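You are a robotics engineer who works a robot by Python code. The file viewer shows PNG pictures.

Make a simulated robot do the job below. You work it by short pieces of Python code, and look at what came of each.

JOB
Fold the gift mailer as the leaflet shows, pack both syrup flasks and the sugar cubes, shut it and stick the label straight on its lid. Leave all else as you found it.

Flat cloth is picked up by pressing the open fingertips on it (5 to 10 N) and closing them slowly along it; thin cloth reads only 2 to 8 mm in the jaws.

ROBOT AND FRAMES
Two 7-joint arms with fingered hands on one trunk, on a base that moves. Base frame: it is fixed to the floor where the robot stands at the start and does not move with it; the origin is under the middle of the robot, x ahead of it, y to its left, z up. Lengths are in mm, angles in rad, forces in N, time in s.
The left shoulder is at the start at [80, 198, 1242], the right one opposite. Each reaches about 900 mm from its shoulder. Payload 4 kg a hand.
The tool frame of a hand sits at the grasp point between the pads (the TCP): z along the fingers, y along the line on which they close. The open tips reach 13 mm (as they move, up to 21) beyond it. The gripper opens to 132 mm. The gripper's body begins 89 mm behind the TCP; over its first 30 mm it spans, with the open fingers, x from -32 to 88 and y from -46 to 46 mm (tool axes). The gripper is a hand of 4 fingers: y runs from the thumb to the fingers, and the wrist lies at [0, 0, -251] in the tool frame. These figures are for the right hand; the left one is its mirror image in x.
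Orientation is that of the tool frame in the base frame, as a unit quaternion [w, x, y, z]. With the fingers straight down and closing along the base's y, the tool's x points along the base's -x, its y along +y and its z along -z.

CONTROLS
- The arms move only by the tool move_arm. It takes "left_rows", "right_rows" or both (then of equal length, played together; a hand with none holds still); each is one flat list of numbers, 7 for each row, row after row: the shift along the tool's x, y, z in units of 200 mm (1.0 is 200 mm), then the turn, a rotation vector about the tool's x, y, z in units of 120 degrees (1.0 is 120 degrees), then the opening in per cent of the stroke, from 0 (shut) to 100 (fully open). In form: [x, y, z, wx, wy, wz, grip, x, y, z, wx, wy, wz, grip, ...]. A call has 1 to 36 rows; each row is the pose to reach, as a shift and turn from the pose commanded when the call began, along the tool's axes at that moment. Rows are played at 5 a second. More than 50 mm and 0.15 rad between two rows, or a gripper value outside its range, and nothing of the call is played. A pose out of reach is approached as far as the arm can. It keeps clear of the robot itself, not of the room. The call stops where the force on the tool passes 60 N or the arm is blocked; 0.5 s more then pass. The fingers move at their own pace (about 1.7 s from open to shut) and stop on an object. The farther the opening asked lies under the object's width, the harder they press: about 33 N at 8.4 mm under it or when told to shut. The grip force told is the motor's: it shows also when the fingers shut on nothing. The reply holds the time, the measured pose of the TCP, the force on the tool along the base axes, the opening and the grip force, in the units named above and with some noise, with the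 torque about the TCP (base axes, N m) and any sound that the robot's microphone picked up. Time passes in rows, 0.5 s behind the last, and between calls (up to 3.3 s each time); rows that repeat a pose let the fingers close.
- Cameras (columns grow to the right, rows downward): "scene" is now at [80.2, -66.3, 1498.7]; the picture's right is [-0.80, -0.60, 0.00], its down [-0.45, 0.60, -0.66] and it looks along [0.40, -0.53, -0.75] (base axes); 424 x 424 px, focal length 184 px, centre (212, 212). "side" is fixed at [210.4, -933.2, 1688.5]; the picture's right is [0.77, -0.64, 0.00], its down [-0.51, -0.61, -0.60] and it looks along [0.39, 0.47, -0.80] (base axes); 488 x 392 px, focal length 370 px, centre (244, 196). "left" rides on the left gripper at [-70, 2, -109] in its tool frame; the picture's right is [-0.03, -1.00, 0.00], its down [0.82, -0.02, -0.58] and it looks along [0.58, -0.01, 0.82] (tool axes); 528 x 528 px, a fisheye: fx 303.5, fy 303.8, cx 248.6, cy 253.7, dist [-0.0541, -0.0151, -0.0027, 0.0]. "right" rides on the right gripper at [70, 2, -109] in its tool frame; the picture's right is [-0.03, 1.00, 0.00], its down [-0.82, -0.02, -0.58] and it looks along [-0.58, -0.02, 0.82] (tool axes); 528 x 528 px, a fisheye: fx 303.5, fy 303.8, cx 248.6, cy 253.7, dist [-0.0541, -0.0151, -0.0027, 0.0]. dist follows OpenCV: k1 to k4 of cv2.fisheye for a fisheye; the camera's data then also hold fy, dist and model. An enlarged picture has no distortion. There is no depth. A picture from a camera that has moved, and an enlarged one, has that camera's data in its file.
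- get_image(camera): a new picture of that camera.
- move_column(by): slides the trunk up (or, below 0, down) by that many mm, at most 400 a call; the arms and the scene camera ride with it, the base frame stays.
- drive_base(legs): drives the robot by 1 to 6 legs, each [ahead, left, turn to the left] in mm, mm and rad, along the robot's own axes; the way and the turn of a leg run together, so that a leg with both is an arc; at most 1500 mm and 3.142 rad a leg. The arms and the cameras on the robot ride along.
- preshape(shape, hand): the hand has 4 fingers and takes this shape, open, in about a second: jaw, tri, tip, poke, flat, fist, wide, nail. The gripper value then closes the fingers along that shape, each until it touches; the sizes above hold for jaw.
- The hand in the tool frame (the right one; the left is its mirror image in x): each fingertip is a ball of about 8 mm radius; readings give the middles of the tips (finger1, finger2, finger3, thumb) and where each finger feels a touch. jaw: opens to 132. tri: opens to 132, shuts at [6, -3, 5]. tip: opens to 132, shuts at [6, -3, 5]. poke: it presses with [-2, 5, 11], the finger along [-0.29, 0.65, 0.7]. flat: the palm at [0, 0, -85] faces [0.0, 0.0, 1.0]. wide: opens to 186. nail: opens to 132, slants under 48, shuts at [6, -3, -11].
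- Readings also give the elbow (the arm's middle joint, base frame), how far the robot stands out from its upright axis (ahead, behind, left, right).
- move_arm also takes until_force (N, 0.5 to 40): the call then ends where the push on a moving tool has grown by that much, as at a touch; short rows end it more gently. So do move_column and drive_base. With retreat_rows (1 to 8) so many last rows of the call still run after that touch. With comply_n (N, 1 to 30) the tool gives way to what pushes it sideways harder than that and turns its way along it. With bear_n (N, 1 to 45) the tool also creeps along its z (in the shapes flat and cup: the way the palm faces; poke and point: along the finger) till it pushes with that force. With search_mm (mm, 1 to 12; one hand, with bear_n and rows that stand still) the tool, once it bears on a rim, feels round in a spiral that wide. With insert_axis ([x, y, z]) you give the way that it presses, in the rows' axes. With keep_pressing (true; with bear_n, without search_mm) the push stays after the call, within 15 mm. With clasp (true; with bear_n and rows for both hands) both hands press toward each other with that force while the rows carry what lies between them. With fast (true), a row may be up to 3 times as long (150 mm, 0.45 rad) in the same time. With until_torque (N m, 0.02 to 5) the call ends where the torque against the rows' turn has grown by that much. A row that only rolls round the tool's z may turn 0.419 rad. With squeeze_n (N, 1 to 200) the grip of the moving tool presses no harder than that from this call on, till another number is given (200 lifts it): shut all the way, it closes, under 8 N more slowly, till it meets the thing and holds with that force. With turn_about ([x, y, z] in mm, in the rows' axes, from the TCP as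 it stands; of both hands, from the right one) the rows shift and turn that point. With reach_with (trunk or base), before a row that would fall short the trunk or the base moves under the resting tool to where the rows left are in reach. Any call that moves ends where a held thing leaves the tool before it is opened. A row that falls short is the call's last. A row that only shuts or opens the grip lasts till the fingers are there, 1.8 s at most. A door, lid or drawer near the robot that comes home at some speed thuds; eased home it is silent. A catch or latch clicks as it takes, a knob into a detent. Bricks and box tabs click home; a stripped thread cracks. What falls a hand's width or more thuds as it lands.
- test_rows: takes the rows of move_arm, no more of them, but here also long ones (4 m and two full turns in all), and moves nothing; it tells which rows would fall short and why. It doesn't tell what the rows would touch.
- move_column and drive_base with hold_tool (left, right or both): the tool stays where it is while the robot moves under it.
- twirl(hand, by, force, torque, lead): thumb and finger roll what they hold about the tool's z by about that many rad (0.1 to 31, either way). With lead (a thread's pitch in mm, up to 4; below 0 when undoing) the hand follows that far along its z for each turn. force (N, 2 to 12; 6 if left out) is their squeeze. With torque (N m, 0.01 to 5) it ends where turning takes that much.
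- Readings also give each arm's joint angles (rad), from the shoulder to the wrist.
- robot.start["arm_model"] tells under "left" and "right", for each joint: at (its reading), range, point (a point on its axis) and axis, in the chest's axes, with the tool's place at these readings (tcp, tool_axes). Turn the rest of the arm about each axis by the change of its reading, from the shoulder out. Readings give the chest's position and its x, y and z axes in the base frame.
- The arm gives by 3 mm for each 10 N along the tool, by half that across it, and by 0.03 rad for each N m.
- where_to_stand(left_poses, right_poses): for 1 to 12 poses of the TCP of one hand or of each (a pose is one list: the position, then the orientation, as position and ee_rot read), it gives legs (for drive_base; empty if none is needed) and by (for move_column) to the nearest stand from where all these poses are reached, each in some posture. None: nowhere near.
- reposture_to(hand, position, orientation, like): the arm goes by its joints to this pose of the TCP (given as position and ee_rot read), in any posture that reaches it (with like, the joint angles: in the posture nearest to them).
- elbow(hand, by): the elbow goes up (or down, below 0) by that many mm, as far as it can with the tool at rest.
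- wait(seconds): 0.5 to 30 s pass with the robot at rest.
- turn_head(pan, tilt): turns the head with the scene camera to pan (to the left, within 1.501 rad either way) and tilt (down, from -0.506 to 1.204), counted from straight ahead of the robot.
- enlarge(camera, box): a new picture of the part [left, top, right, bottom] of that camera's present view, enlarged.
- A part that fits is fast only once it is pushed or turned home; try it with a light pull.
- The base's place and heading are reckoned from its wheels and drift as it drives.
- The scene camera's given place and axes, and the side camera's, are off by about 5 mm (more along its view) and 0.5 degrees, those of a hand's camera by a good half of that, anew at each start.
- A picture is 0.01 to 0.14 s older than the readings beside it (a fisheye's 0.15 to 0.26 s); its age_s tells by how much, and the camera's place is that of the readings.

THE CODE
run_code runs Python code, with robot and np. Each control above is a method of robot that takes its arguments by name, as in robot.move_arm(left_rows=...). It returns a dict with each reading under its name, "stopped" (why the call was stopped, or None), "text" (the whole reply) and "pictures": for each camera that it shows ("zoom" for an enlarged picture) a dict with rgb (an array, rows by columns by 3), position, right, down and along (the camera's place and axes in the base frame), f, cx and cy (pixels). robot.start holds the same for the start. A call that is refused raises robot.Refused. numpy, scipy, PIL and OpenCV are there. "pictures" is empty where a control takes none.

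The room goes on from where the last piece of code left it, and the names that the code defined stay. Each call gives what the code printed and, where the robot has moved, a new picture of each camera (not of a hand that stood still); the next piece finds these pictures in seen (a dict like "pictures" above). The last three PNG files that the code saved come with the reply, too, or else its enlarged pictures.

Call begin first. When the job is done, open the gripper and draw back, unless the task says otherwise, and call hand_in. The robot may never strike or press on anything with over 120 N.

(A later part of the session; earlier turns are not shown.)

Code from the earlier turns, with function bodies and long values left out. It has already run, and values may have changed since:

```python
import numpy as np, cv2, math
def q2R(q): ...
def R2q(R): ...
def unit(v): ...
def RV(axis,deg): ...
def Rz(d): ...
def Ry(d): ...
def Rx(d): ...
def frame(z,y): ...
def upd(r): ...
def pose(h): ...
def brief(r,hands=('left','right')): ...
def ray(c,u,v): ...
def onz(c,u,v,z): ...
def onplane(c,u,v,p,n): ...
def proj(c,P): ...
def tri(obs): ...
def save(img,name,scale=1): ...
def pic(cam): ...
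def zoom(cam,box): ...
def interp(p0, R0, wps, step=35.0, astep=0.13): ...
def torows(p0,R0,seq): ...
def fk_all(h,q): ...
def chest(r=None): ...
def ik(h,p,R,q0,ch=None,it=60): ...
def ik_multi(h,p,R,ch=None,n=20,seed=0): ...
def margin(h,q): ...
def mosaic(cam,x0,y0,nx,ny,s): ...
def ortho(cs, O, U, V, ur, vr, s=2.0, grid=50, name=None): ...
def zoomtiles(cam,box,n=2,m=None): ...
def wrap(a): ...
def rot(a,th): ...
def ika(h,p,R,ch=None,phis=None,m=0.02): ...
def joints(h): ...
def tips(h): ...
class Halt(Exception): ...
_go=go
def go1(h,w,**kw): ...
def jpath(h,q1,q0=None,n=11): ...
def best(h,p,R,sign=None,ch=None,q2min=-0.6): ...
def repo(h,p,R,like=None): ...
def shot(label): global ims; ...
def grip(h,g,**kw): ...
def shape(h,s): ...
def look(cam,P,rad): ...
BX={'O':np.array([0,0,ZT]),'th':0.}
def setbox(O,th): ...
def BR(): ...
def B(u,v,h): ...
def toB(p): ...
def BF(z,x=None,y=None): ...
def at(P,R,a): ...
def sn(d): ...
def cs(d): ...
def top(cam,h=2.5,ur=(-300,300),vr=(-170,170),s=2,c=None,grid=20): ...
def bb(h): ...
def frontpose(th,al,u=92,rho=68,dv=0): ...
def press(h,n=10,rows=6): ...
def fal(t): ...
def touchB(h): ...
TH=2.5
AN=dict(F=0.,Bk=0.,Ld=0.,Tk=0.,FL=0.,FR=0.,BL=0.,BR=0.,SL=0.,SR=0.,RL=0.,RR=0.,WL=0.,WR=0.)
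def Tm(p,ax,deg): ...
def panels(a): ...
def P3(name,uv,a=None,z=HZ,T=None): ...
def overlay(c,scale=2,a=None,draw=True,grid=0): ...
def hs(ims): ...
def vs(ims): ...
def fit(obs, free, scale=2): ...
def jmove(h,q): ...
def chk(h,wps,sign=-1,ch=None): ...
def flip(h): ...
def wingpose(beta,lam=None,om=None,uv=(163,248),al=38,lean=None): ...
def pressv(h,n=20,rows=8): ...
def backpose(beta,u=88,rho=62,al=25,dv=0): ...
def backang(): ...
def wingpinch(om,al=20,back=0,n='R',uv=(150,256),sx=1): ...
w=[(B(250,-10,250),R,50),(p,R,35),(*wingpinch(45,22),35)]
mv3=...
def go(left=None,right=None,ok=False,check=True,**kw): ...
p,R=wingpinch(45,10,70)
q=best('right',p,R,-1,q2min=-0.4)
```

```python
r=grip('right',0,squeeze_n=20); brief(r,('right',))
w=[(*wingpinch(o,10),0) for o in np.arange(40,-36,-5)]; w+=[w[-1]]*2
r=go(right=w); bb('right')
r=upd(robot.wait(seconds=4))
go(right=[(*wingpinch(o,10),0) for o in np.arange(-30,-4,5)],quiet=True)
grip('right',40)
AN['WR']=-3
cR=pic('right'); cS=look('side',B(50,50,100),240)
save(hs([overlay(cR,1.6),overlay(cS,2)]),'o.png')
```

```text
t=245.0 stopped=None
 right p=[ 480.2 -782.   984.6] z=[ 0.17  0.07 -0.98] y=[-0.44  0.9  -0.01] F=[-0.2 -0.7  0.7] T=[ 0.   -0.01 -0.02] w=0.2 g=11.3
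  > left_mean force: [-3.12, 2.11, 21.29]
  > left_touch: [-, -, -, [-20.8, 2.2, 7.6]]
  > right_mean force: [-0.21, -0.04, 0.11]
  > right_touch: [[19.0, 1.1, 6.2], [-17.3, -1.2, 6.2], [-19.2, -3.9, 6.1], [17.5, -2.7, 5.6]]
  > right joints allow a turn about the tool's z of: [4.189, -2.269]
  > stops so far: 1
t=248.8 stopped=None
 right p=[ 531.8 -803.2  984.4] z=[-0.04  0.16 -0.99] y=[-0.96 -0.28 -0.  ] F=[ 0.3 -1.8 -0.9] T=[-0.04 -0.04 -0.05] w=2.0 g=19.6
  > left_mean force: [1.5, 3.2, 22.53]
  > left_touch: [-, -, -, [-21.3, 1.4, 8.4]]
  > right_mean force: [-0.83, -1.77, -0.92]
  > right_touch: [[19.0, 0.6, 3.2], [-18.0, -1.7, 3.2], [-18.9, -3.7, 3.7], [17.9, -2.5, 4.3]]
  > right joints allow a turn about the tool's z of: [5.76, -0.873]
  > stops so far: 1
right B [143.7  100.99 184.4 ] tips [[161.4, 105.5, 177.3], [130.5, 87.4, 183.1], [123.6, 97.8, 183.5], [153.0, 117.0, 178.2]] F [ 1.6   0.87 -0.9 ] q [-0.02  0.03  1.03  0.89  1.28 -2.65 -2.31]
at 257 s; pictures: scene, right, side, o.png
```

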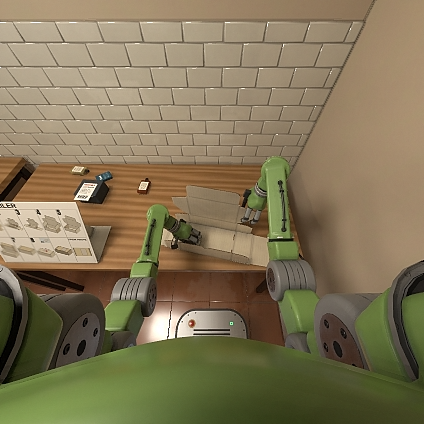

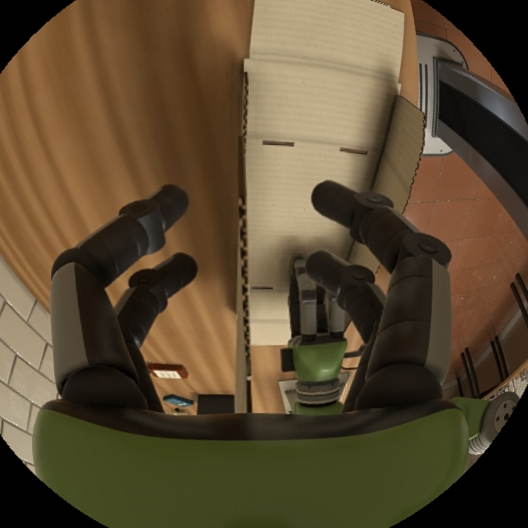

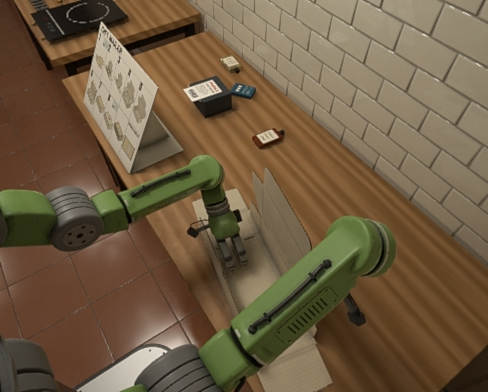

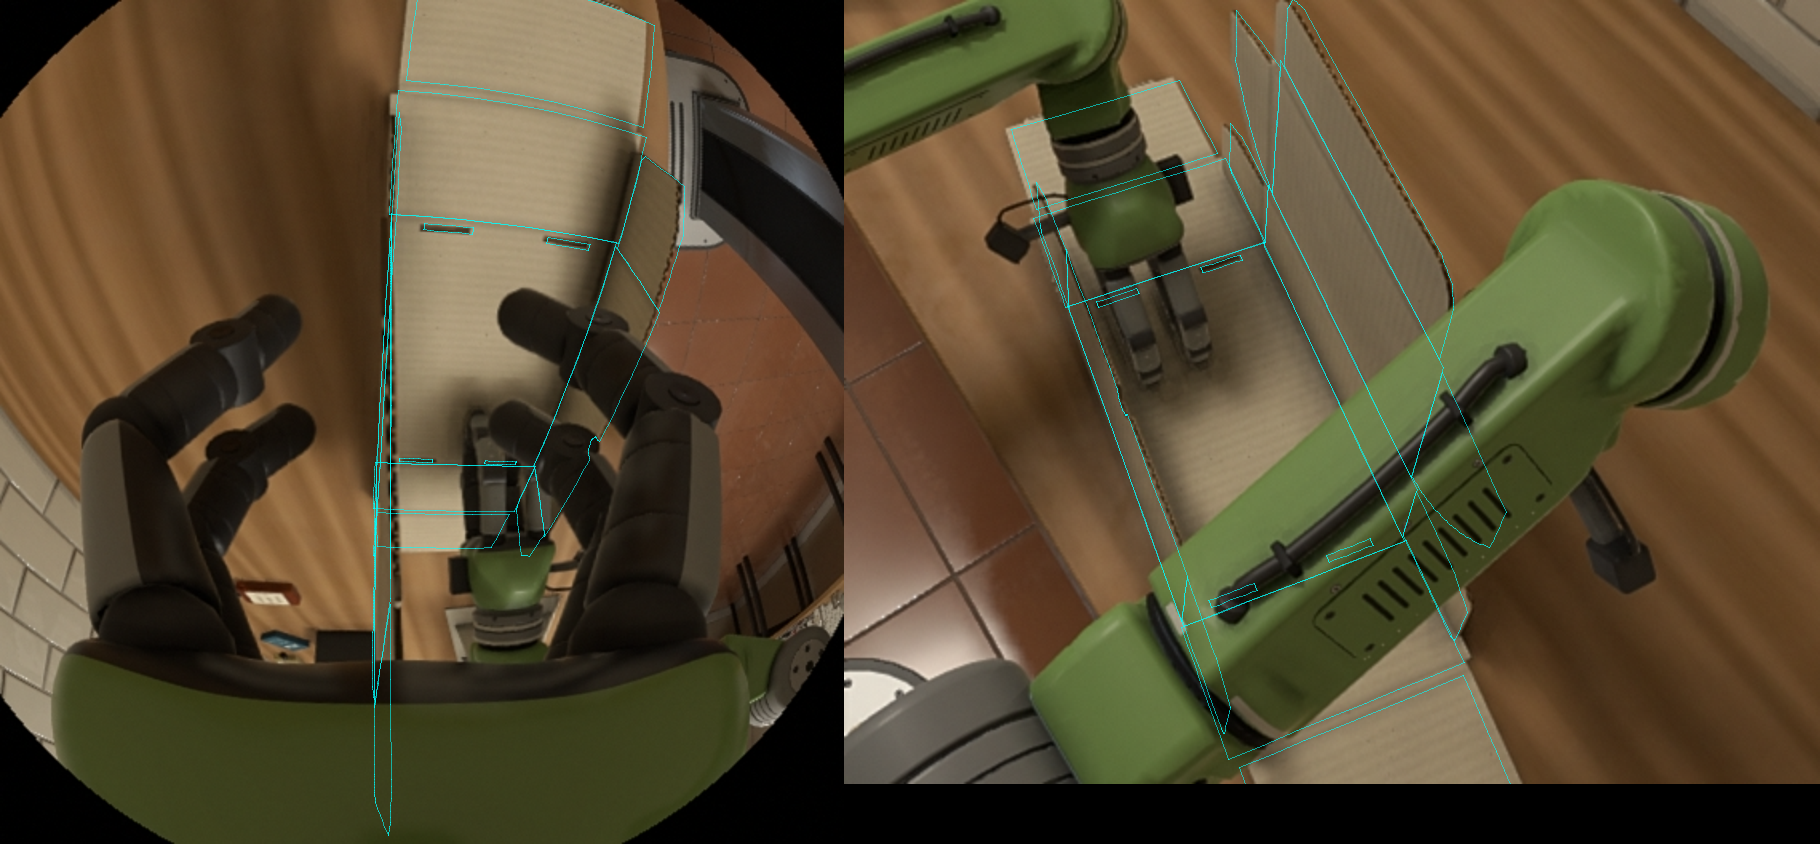

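```python
setbox(B(0,0.5,0),BX['th']+0.7)
p,R=pose('right')
Rv=BF([0,0,-1],x=[1,0,0])
go(right=[(p+BR()@[75,0,15],R,40),(B(215,0,170),Rv,40),(B(120,0,130),Rv,40)],quiet=True); bb('right')
cR=pic('right'); z=zoom('right',[60,60,440,440]); save(overlay(z,2.6),'o.png'); save(overlay(z,2.6,draw=False),'o2.png')
```

```text
right B [117.2    1.24 129.4 ] tips [[134.9, -32.8, 124.9], [99.3, -32.7, 123.6], [99.4, 36.0, 124.7], [135.3, 35.4, 124.8]] F [-0.29 -0.73 -0.4 ] q [-0.26 -0.42  1.19  1.1   0.89 -2.38 -1.75]
at 259 s; pictures: scene, right, side, o.png, o2.png
```

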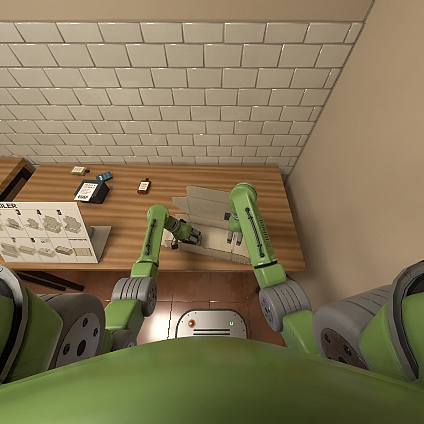

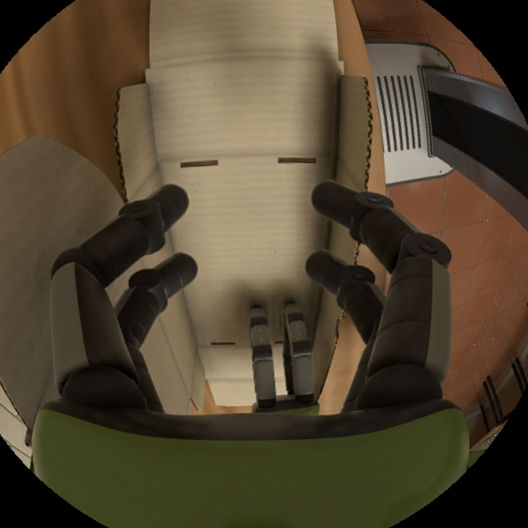

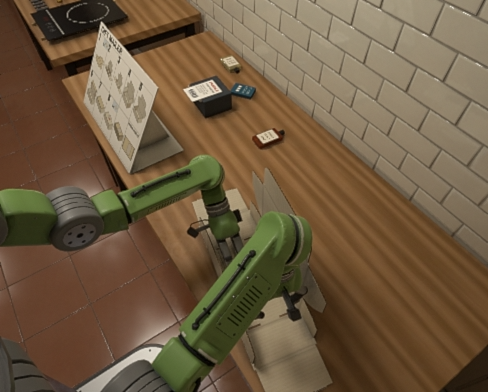

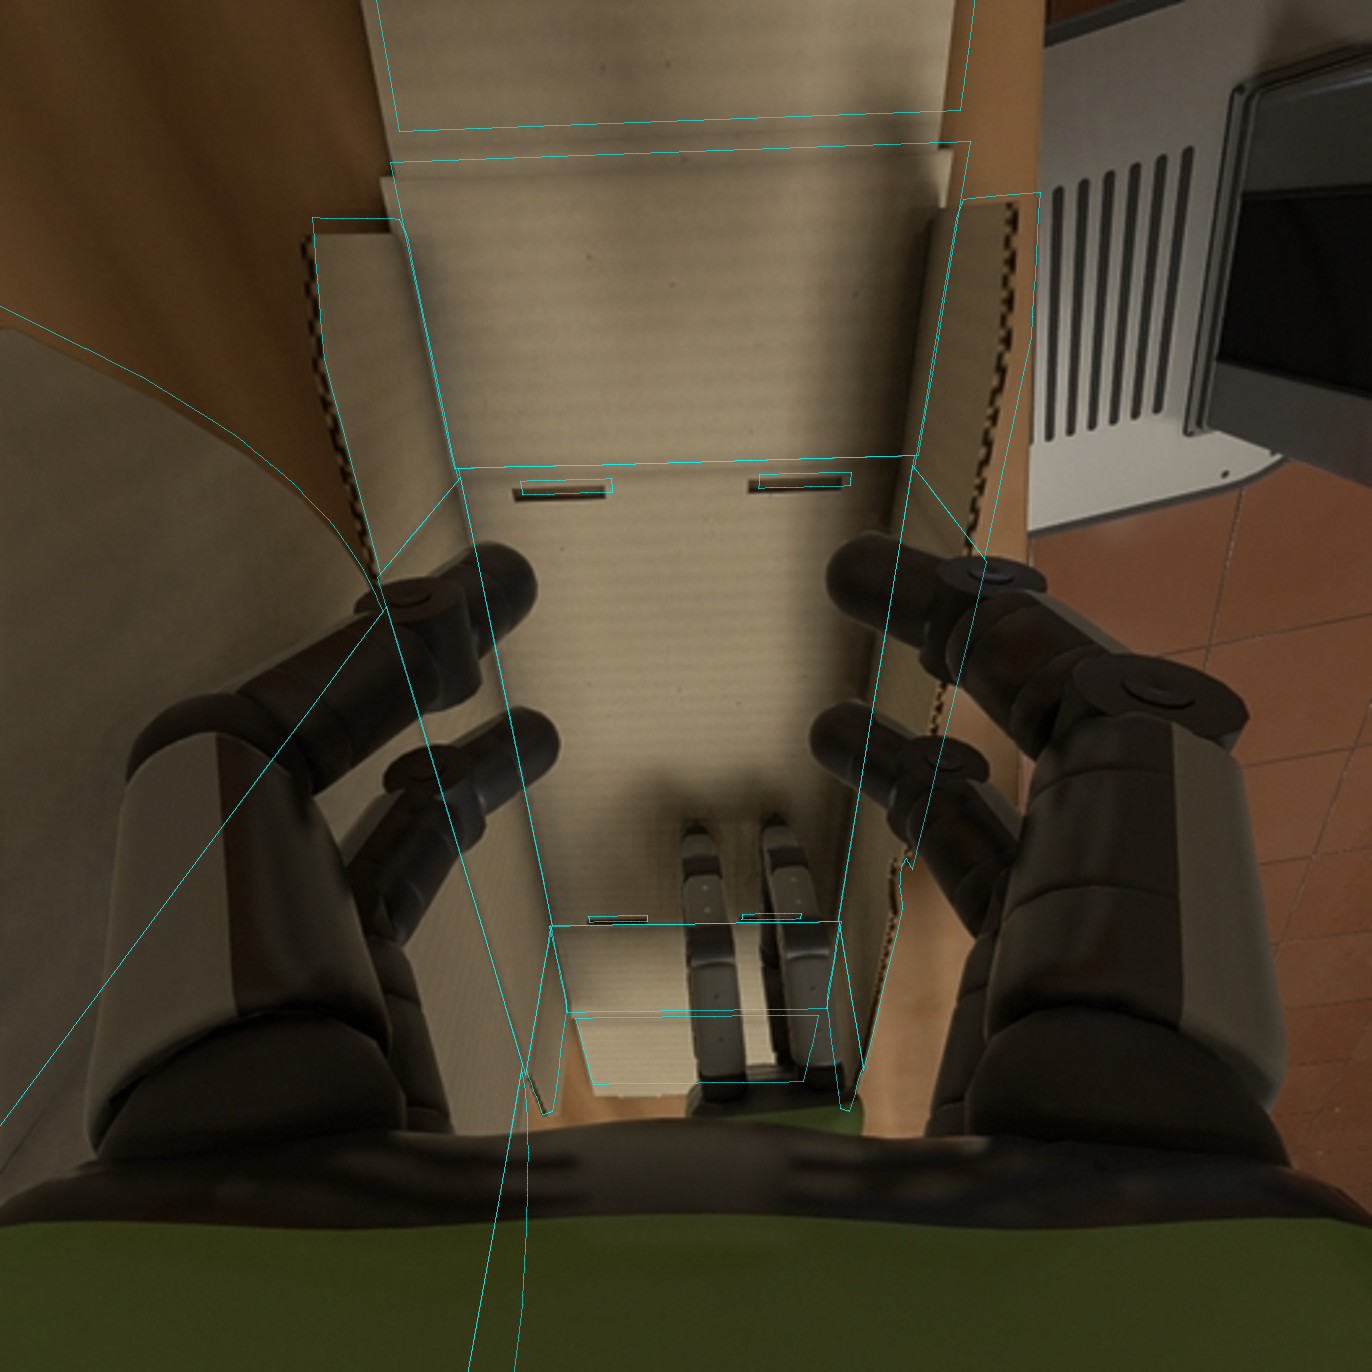

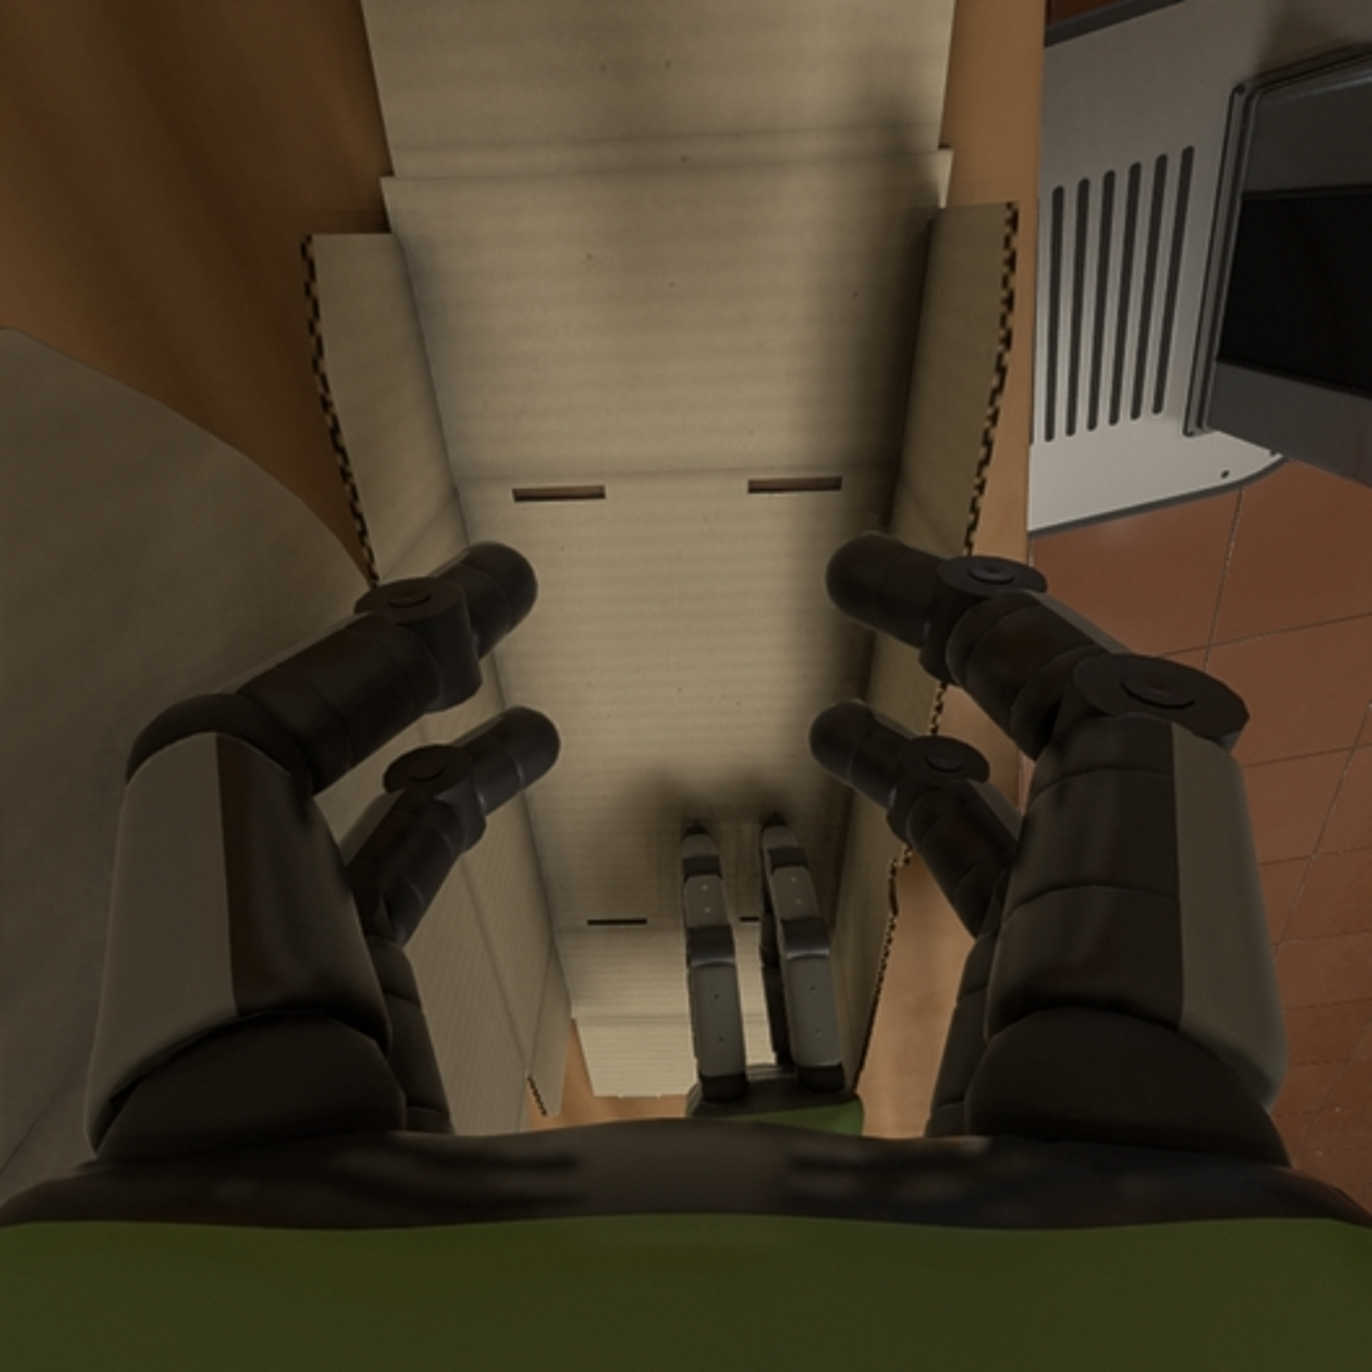

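```python
obs=[(z,559,493,'base',(114.3,40.5),TH),(z,795,484,'base',(114.3,-40.5),TH),(z,617,922,'base',(-114.3,40.5),TH),
(z,380,178,'SR',(202.5,78),TH),(z,952,149,'SR',(202.5,-78),TH),
(z,306,235,'BR',(190,139.5)),(z,1012,202,'FR',(190,-139.5)),(z,318,372,'BR',(165.5,152.5)),(z,1004,348,'FR',(165.5,-152.5))]
fit(obs,['u','v','th','F','Bk'],2.6)
```

```text
fit {'u': -2.0, 'v': 2.1, 'th': 0.6, 'F': 1.2, 'Bk': 1.3} res [0.5 0.5 0.1 0.8 1.  0.2 0.1 0.4 0.5] O [ 486.34 -633.28  800.  ] th -17.79 {'F': 94.2, 'Bk': 91.8, 'WR': -3.0}
at 259 s; pictures: none, as the robot has not moved
```

```python
print(proj(z,tips('right'))*2.6, 'seen (869,577),(843,737),(524,741),(494,587)')
print('radius px',8*z['f']/np.linalg.norm(tips('right')-z['position'],axis=1)*2.6)
p,R=pose('right')
go(right=[(B(260,0,130),Rv,40)],quiet=True)
r=shape('right','wide'); print(r['right_fingertips'],r['right_width'])
for g in (100,90,80,70,60,50):
    r=grip('right',g); print(g,r['right_fingertips'],r['right_width'])
```

```text
[[871.68 574.28]
 [847.1  730.32]
 [518.32 739.81]
 [489.77 581.32]] seen (869,577),(843,737),(524,741),(494,587)
radius px [42.61 37.22 37.26 42.41]
[[18.3, 102.2, -11.9], [-17.7, 101.4, -12.3], [-17.8, -100.9, -12.0], [17.6, -93.8, -7.4]] 150.7
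100 [[17.6, 103.3, -13.0], [-17.6, 102.6, -11.7], [-18.2, -101.9, -13.2], [17.9, -100.8, -14.4]] 186.0
90 [[18.6, 91.0, -6.4], [-18.0, 91.3, -5.8], [-18.1, -92.0, -6.3], [18.0, -90.4, -6.1]] 165.7
80 [[17.8, 81.8, 1.1], [-18.7, 82.4, 1.0], [-17.7, -80.5, 0.5], [18.3, -81.9, 0.6]] 144.6
70 [[18.0, 69.5, 6.7], [-18.3, 70.1, 6.5], [-18.4, -70.2, 6.0], [17.7, -70.8, 6.0]] 128.9
60 [[18.4, 57.2, 6.5], [-17.6, 57.6, 7.5], [-18.1, -57.3, 7.4], [18.2, -59.4, 6.4]] 103.6
50 [[17.7, 54.3, 4.9], [-18.0, 53.7, 4.6], [-18.9, -53.4, 5.8], [18.4, -53.9, 5.1]] 91.2
at 269 s; pictures: scene, right, side
```

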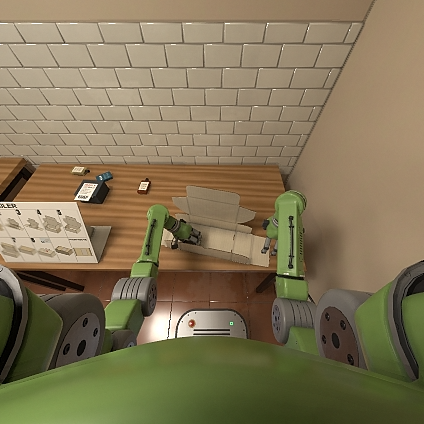

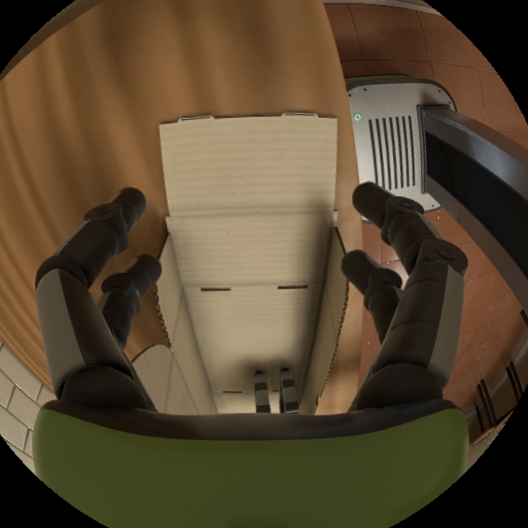

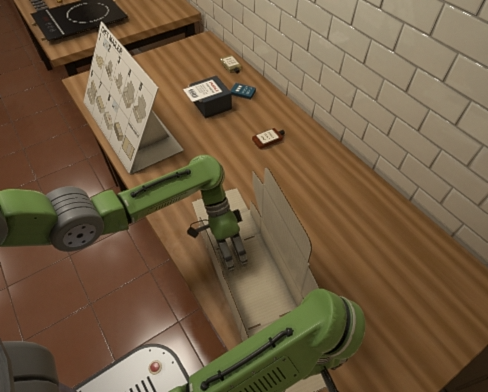

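```python
Rv=BF([0,0,-1],x=[1,0,0])
go(right=[(B(180,0,60),Rv,50),(B(75,0,50),Rv,50)],quiet=True); bb('right')
def wallang():
    t=toB(tips('right')); y=np.abs(t[:,1])-76.5; h=t[:,2]-1.25
    return 90-np.degrees(np.arctan2(y,h)+np.arcsin(9.3/np.hypot(y,h)))
for g in (70,85,95):
    r=grip('right',g); print(g,wallang(),r['right_contact_force'],r['right_grip_force'])
r=upd(robot.wait(seconds=7)); print(wallang()); bb('right')
cS=look('side',B(0,50,100),260); save(overlay(cS,2,dict(AN,F=62,Bk=62)),'o.png')
grip('right',40)
go(right=[(B(100,0,90),Rv,30),(B(120,0,130),Rv,30)],quiet=True)
AN.update(F=89,Bk=89)
z=zoom('right',[60,60,440,440]); save(overlay(z,2.6),'o2.png')
```

```text
right B [74.64 -1.5  51.4 ] tips [[92.5, -55.7, 46.2], [56.8, -55.2, 46.6], [56.0, 53.9, 46.7], [92.8, 52.5, 46.5]] F [ 0.45  0.88 -0.1 ] q [-0.35 -0.25  0.92  1.01  0.7  -2.07 -1.87]
70 [81.24 80.24 84.5  84.53] [0.8, 0.9, -0.2] 0.0
85 [74.45 72.85 78.75 75.73] [1.4, 0.2, 0.0] 0.0
95 [60.24 60.35 64.76 63.61] [0.0, -0.6, 1.2] 2.3
[62.05 61.06 65.   64.61]
right B [74.55 -1.53 51.8 ] tips [[93.0, -97.1, 59.9], [57.1, -98.7, 60.6], [55.4, 93.9, 60.6], [92.0, 95.2, 62.3]] F [-0.72  0.61  0.  ] q [-0.35 -0.25  0.92  1.01  0.7  -2.07 -1.87]
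at 287 s; pictures: scene, right, side, o.png, o2.png
```

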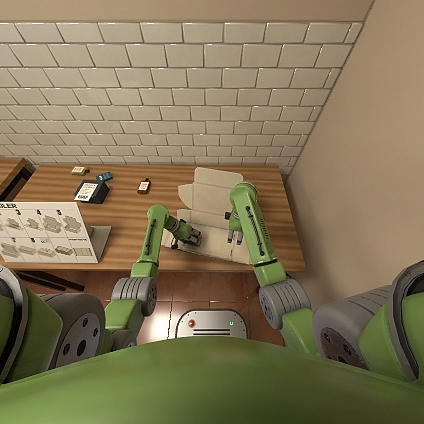

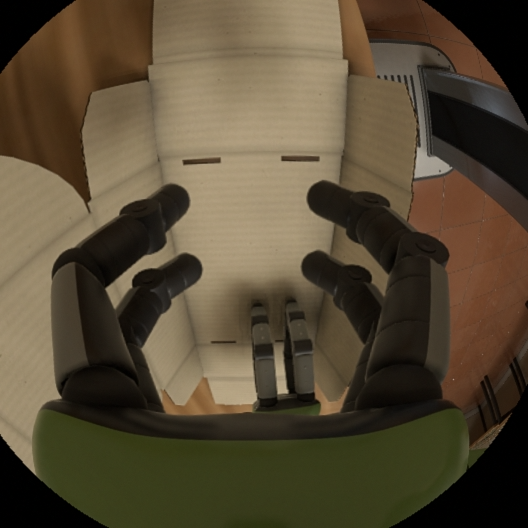

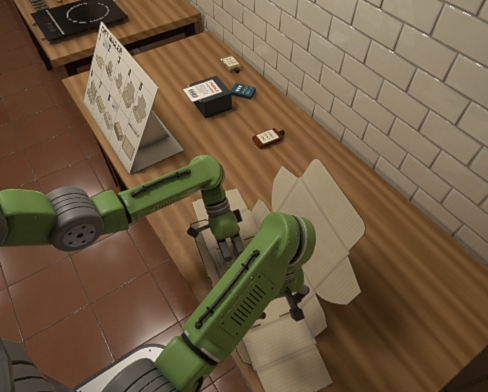

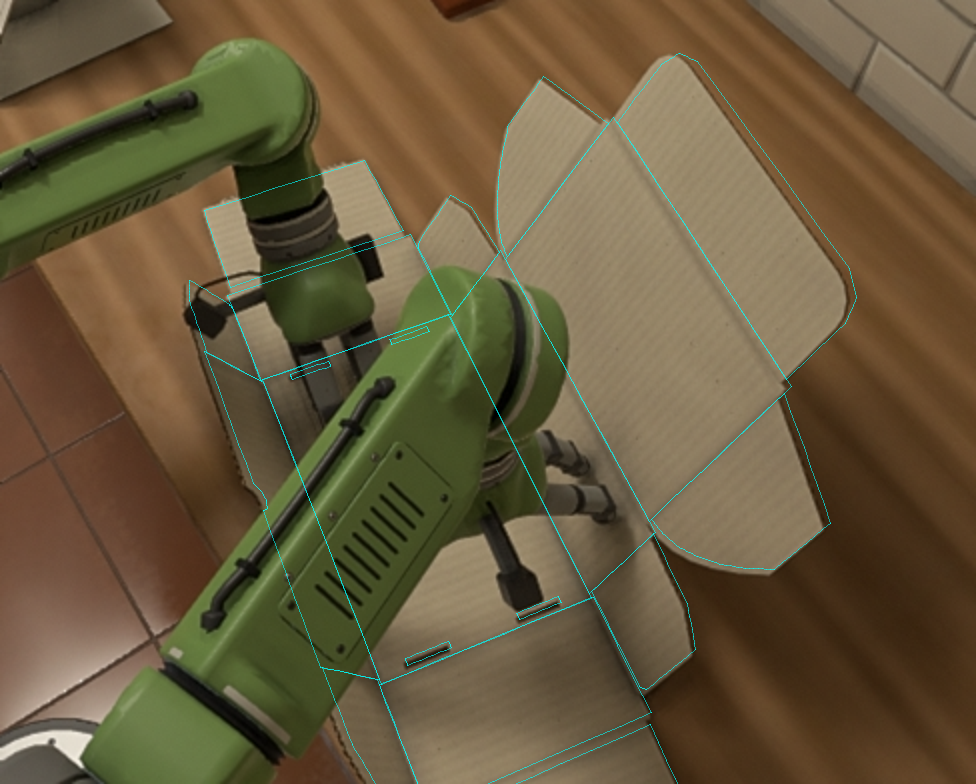

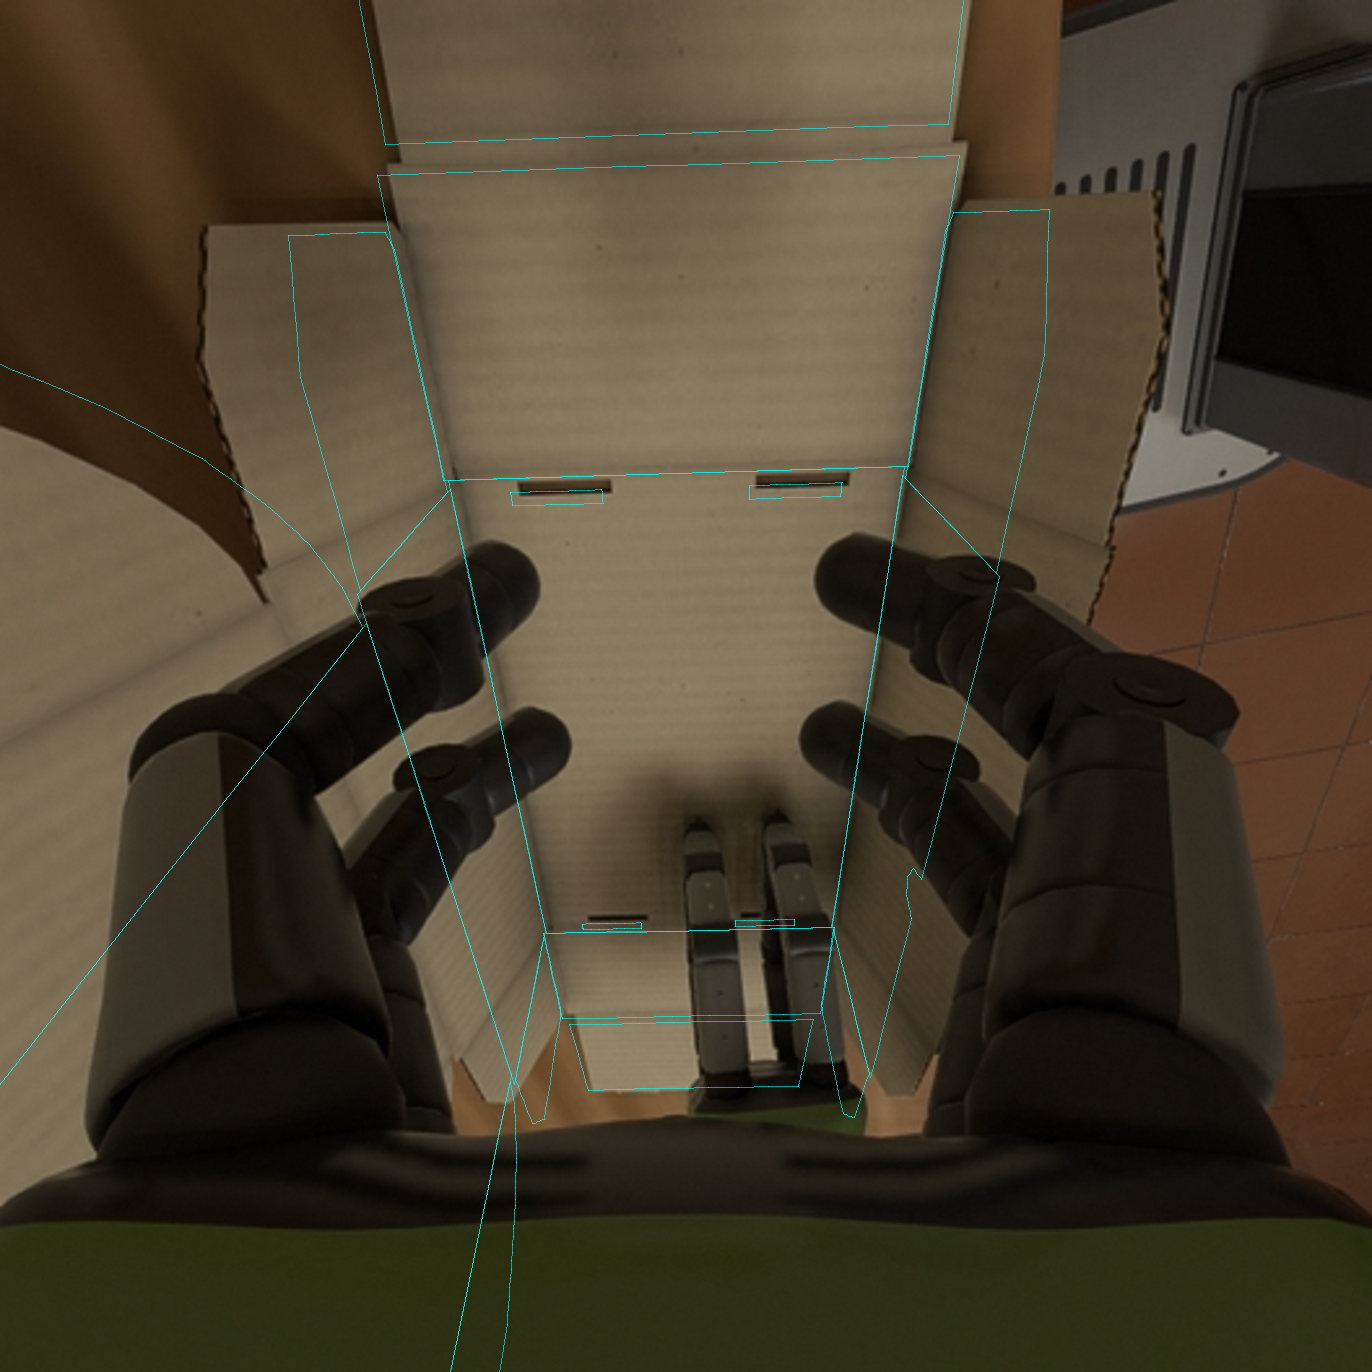

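```python
obs=[(z,565,488,'base',(114.3,40.5),TH),(z,802,479,'base',(114.3,-40.5),TH),(z,618,918,'base',(-114.3,40.5),TH),
(z,387,165,'SR',(202.5,78),TH),(z,968,142,'SR',(202.5,-78),TH),
(z,205,226,'BR',(190,139.5)),(z,1156,191,'FR',(190,-139.5)),(z,201,359,'BR',(165.5,152.5)),(z,1165,330,'FR',(165.5,-152.5))]
fit(obs,['u','v','th','F','Bk'],2.6)
cS=look('side',B(0,50,100),260); save(overlay(cS,2),'o.png')
```

```text
fit {'u': 3.1, 'v': -2.9, 'th': 0.1, 'F': -18.2, 'Bk': -19.5} res [0.5 1.1 2.3 1.4 1.2 0.8 0.8 0.7 0.3] O [ 482.65 -635.36  800.  ] th -17.69 {'F': 70.8, 'Bk': 69.5, 'WR': -3.0}
at 287 s; pictures: o.png
```

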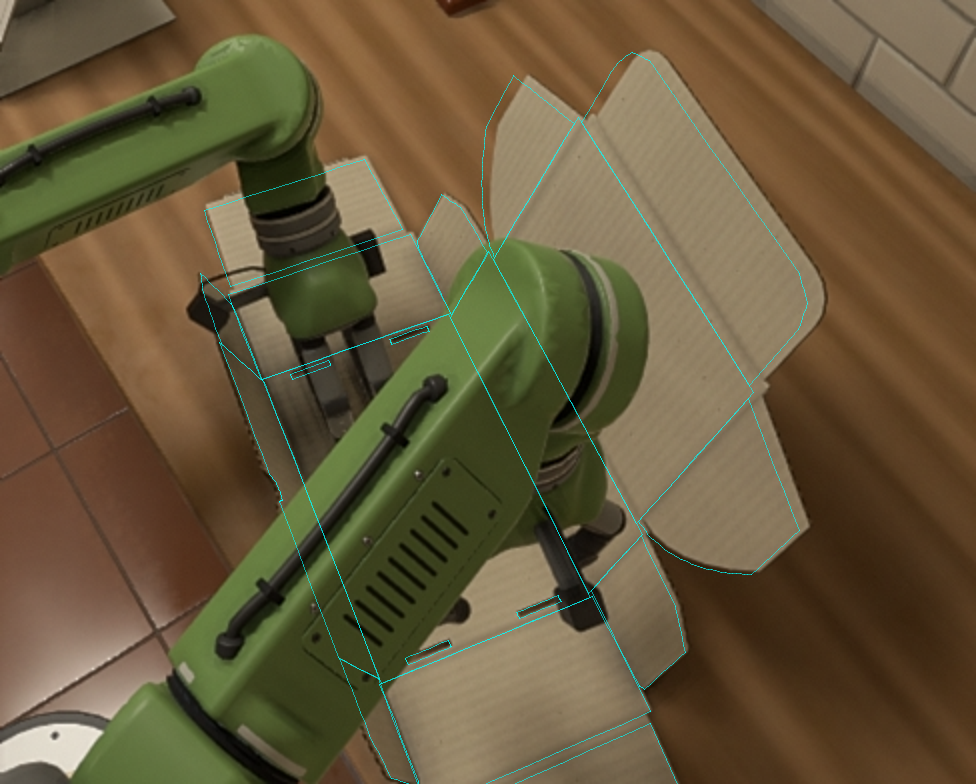

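```python
AN['Ld']=-3
setbox(B(-1,1,0),BX['th']-0.2)
def settle(t=0.6): return upd(robot.wait(seconds=t))
go(right=[(B(270,0,140),Rv,30)],quiet=True)
shape('right','jaw')
p,R=backpose(65,dv=28)
go(right=[(B(280,60,140),R,100),(B(280,225,110),R,100),(B(230,225,70),R,100),(p,R,100)],quiet=True)
w=[(*backpose(b,u=84,rho=66),100) for b in np.linspace(64,109,9)]; w+=[w[-1]]*3
r=go(right=w); bb('right'); print(backang())
r=upd(robot.wait(seconds=8)); brief(r,('right',)); print(backang())
r=go(right=[(*backpose(b,u=84,rho=66),100) for b in np.arange(103,69,-7)]+[(*backpose(70,dv=15),100)],quiet=True)
go(right=[(B(230,225,80),R,100),(B(280,200,130),R,100),(B(280,30,150),R,40)],quiet=True)
AN.update(Bk=88,Ld=0); settle()
cR=pic('right'); cS=look('side',B(0,50,100),260)
save(hs([overlay(cR,1.6),overlay(cS,2)]),'o.png')
```

```text
t=296.6 stopped=None
 right p=[ 587.2 -758.5  870. ] z=[ 0.14  0.4  -0.9 ] y=[-0.95  0.3  -0.01] F=[ 4.5 -1.1 -0.7] T=[-0.02 -0.09  0.09] w=131.6 g=0.1
  > left_mean force: [-1.78, 2.13, 23.51]
  > left_touch: [[-21.2, 8.7, 10.8], -, -, [-22.2, 2.0, 8.0]]
  > right_mean force: [3.8, -0.98, 0.47]
  > right_touch: [[22.8, 78.5, 11.7], -, -, -]
  > right joints allow a turn about the tool's z of: [5.585, -0.698]
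  > stops so far: 1
right B [ 86.08 136.32  70.  ] tips [[100.1, 64.3, 55.5], [69.0, 61.8, 72.8], [65.4, 210.0, 73.5], [99.5, 210.4, 57.4]] F [-0.34  4.62 -0.7 ] q [ 0.02  0.15  0.66  0.82  1.02 -1.86 -2.35]
[112.29 108.93]
t=304.6 stopped=None
 right p=[ 586.5 -758.6  871.2] z=[ 0.13  0.4  -0.91] y=[-0.95  0.31  0.01] F=[ 1.7 -1.3  1.5] T=[-0.04  0.1   0.07] w=131.6 g=0.0
  > left_mean force: [-0.67, 1.86, 21.72]
  > left_touch: [[-20.7, 6.5, 10.9], -, -, [-20.9, 2.2, 8.0]]
  > right_mean force: [2.87, -1.8, 1.04]
  > right_touch: [[23.7, 81.0, 11.1], -, -, -]
  > stops so far: 1
[112.96 108.75]
at 311 s; pictures: scene, right, side, o.png
```

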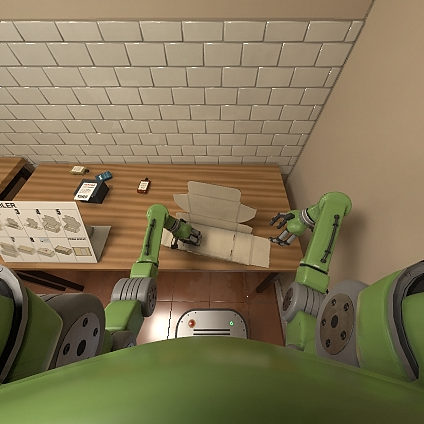

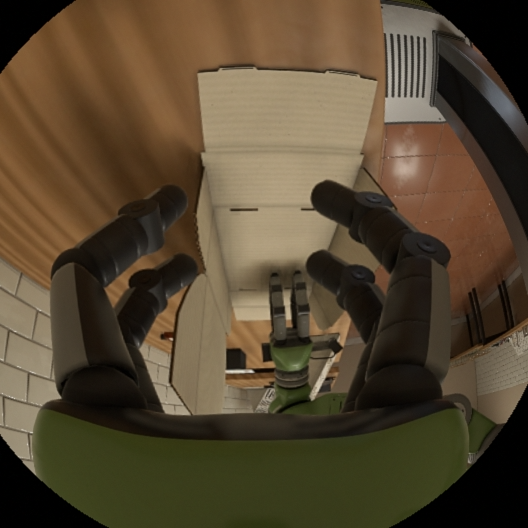

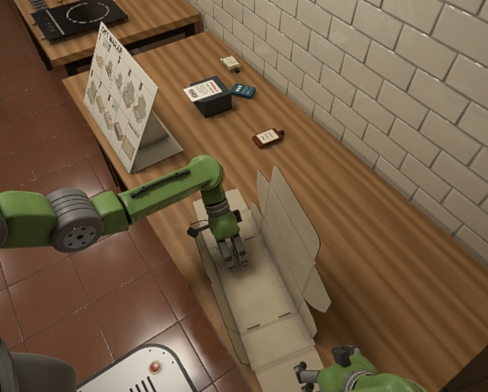

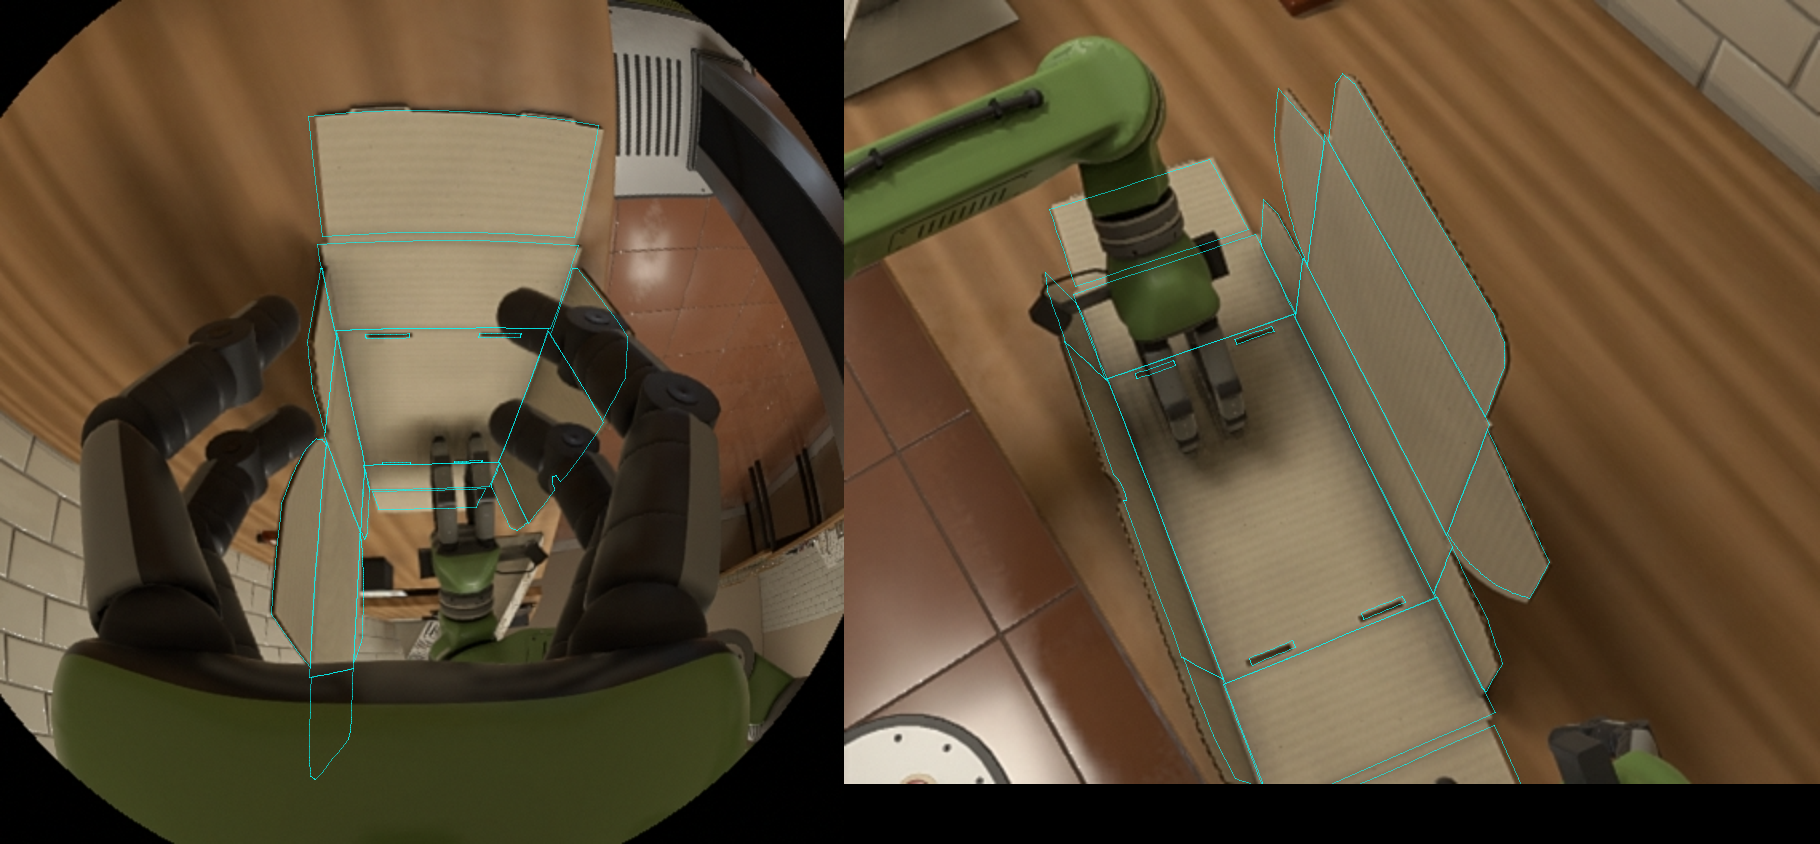

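```python
p,R=pose('right'); cR=pic('right')
def toolpt(u,v,x=28):
    P=onplane(cR,u,v,p+R[:,0]*x,R[:,0]); return (R.T@(P-p)).round(1)
for n,pts in [('100',[(440,251),(424,208)]),('60',[(432,247),(393,201)]),('40',[(425,246),(374,200)])]:
    print(n,[toolpt(*q).tolist() for q in pts])
ims=[]
for g in (100,70,40,15,0):
    r=grip('right',g); r=settle(0.5); c=pic('right'); p,R=pose('right'); print(g,r['right_fingertips'])
    ims.append(np.array(ortho(c,p+R[:,0]*27,R[:,1],R[:,2],(-10,100),(-100,25),3.2,grid=10)))
save(hs(ims),'o.png')
```

```text
100 [[28.0, 53.7, -50.7], [28.0, 62.7, -24.5]]
60 [[28.0, 51.8, -48.7], [28.0, 51.4, -20.2]]
40 [[28.0, 49.5, -48.2], [28.0, 43.8, -20.0]]
100 [[18.0, 74.1, 5.4], [-17.9, 73.6, 4.4], [-17.9, -74.4, 5.4], [17.6, -74.9, 5.1]]
70 [[18.0, 54.7, 5.9], [-17.8, 54.1, 4.9], [-18.0, -53.5, 4.7], [18.5, -54.5, 5.3]]
40 [[18.3, 33.6, 5.2], [-17.7, 33.9, 4.5], [-17.8, -34.4, 5.0], [17.7, -35.2, 4.7]]
15 [[18.1, 18.0, 5.1], [-17.8, 18.6, 4.9], [-18.5, -17.7, 5.6], [18.3, -17.3, 5.0]]
0 [[17.9, 6.0, 4.9], [-17.9, 5.5, 4.1], [-17.0, -4.3, 4.3], [17.2, -2.9, 5.2]]
at 324 s; pictures: scene, right, side, o.png
```

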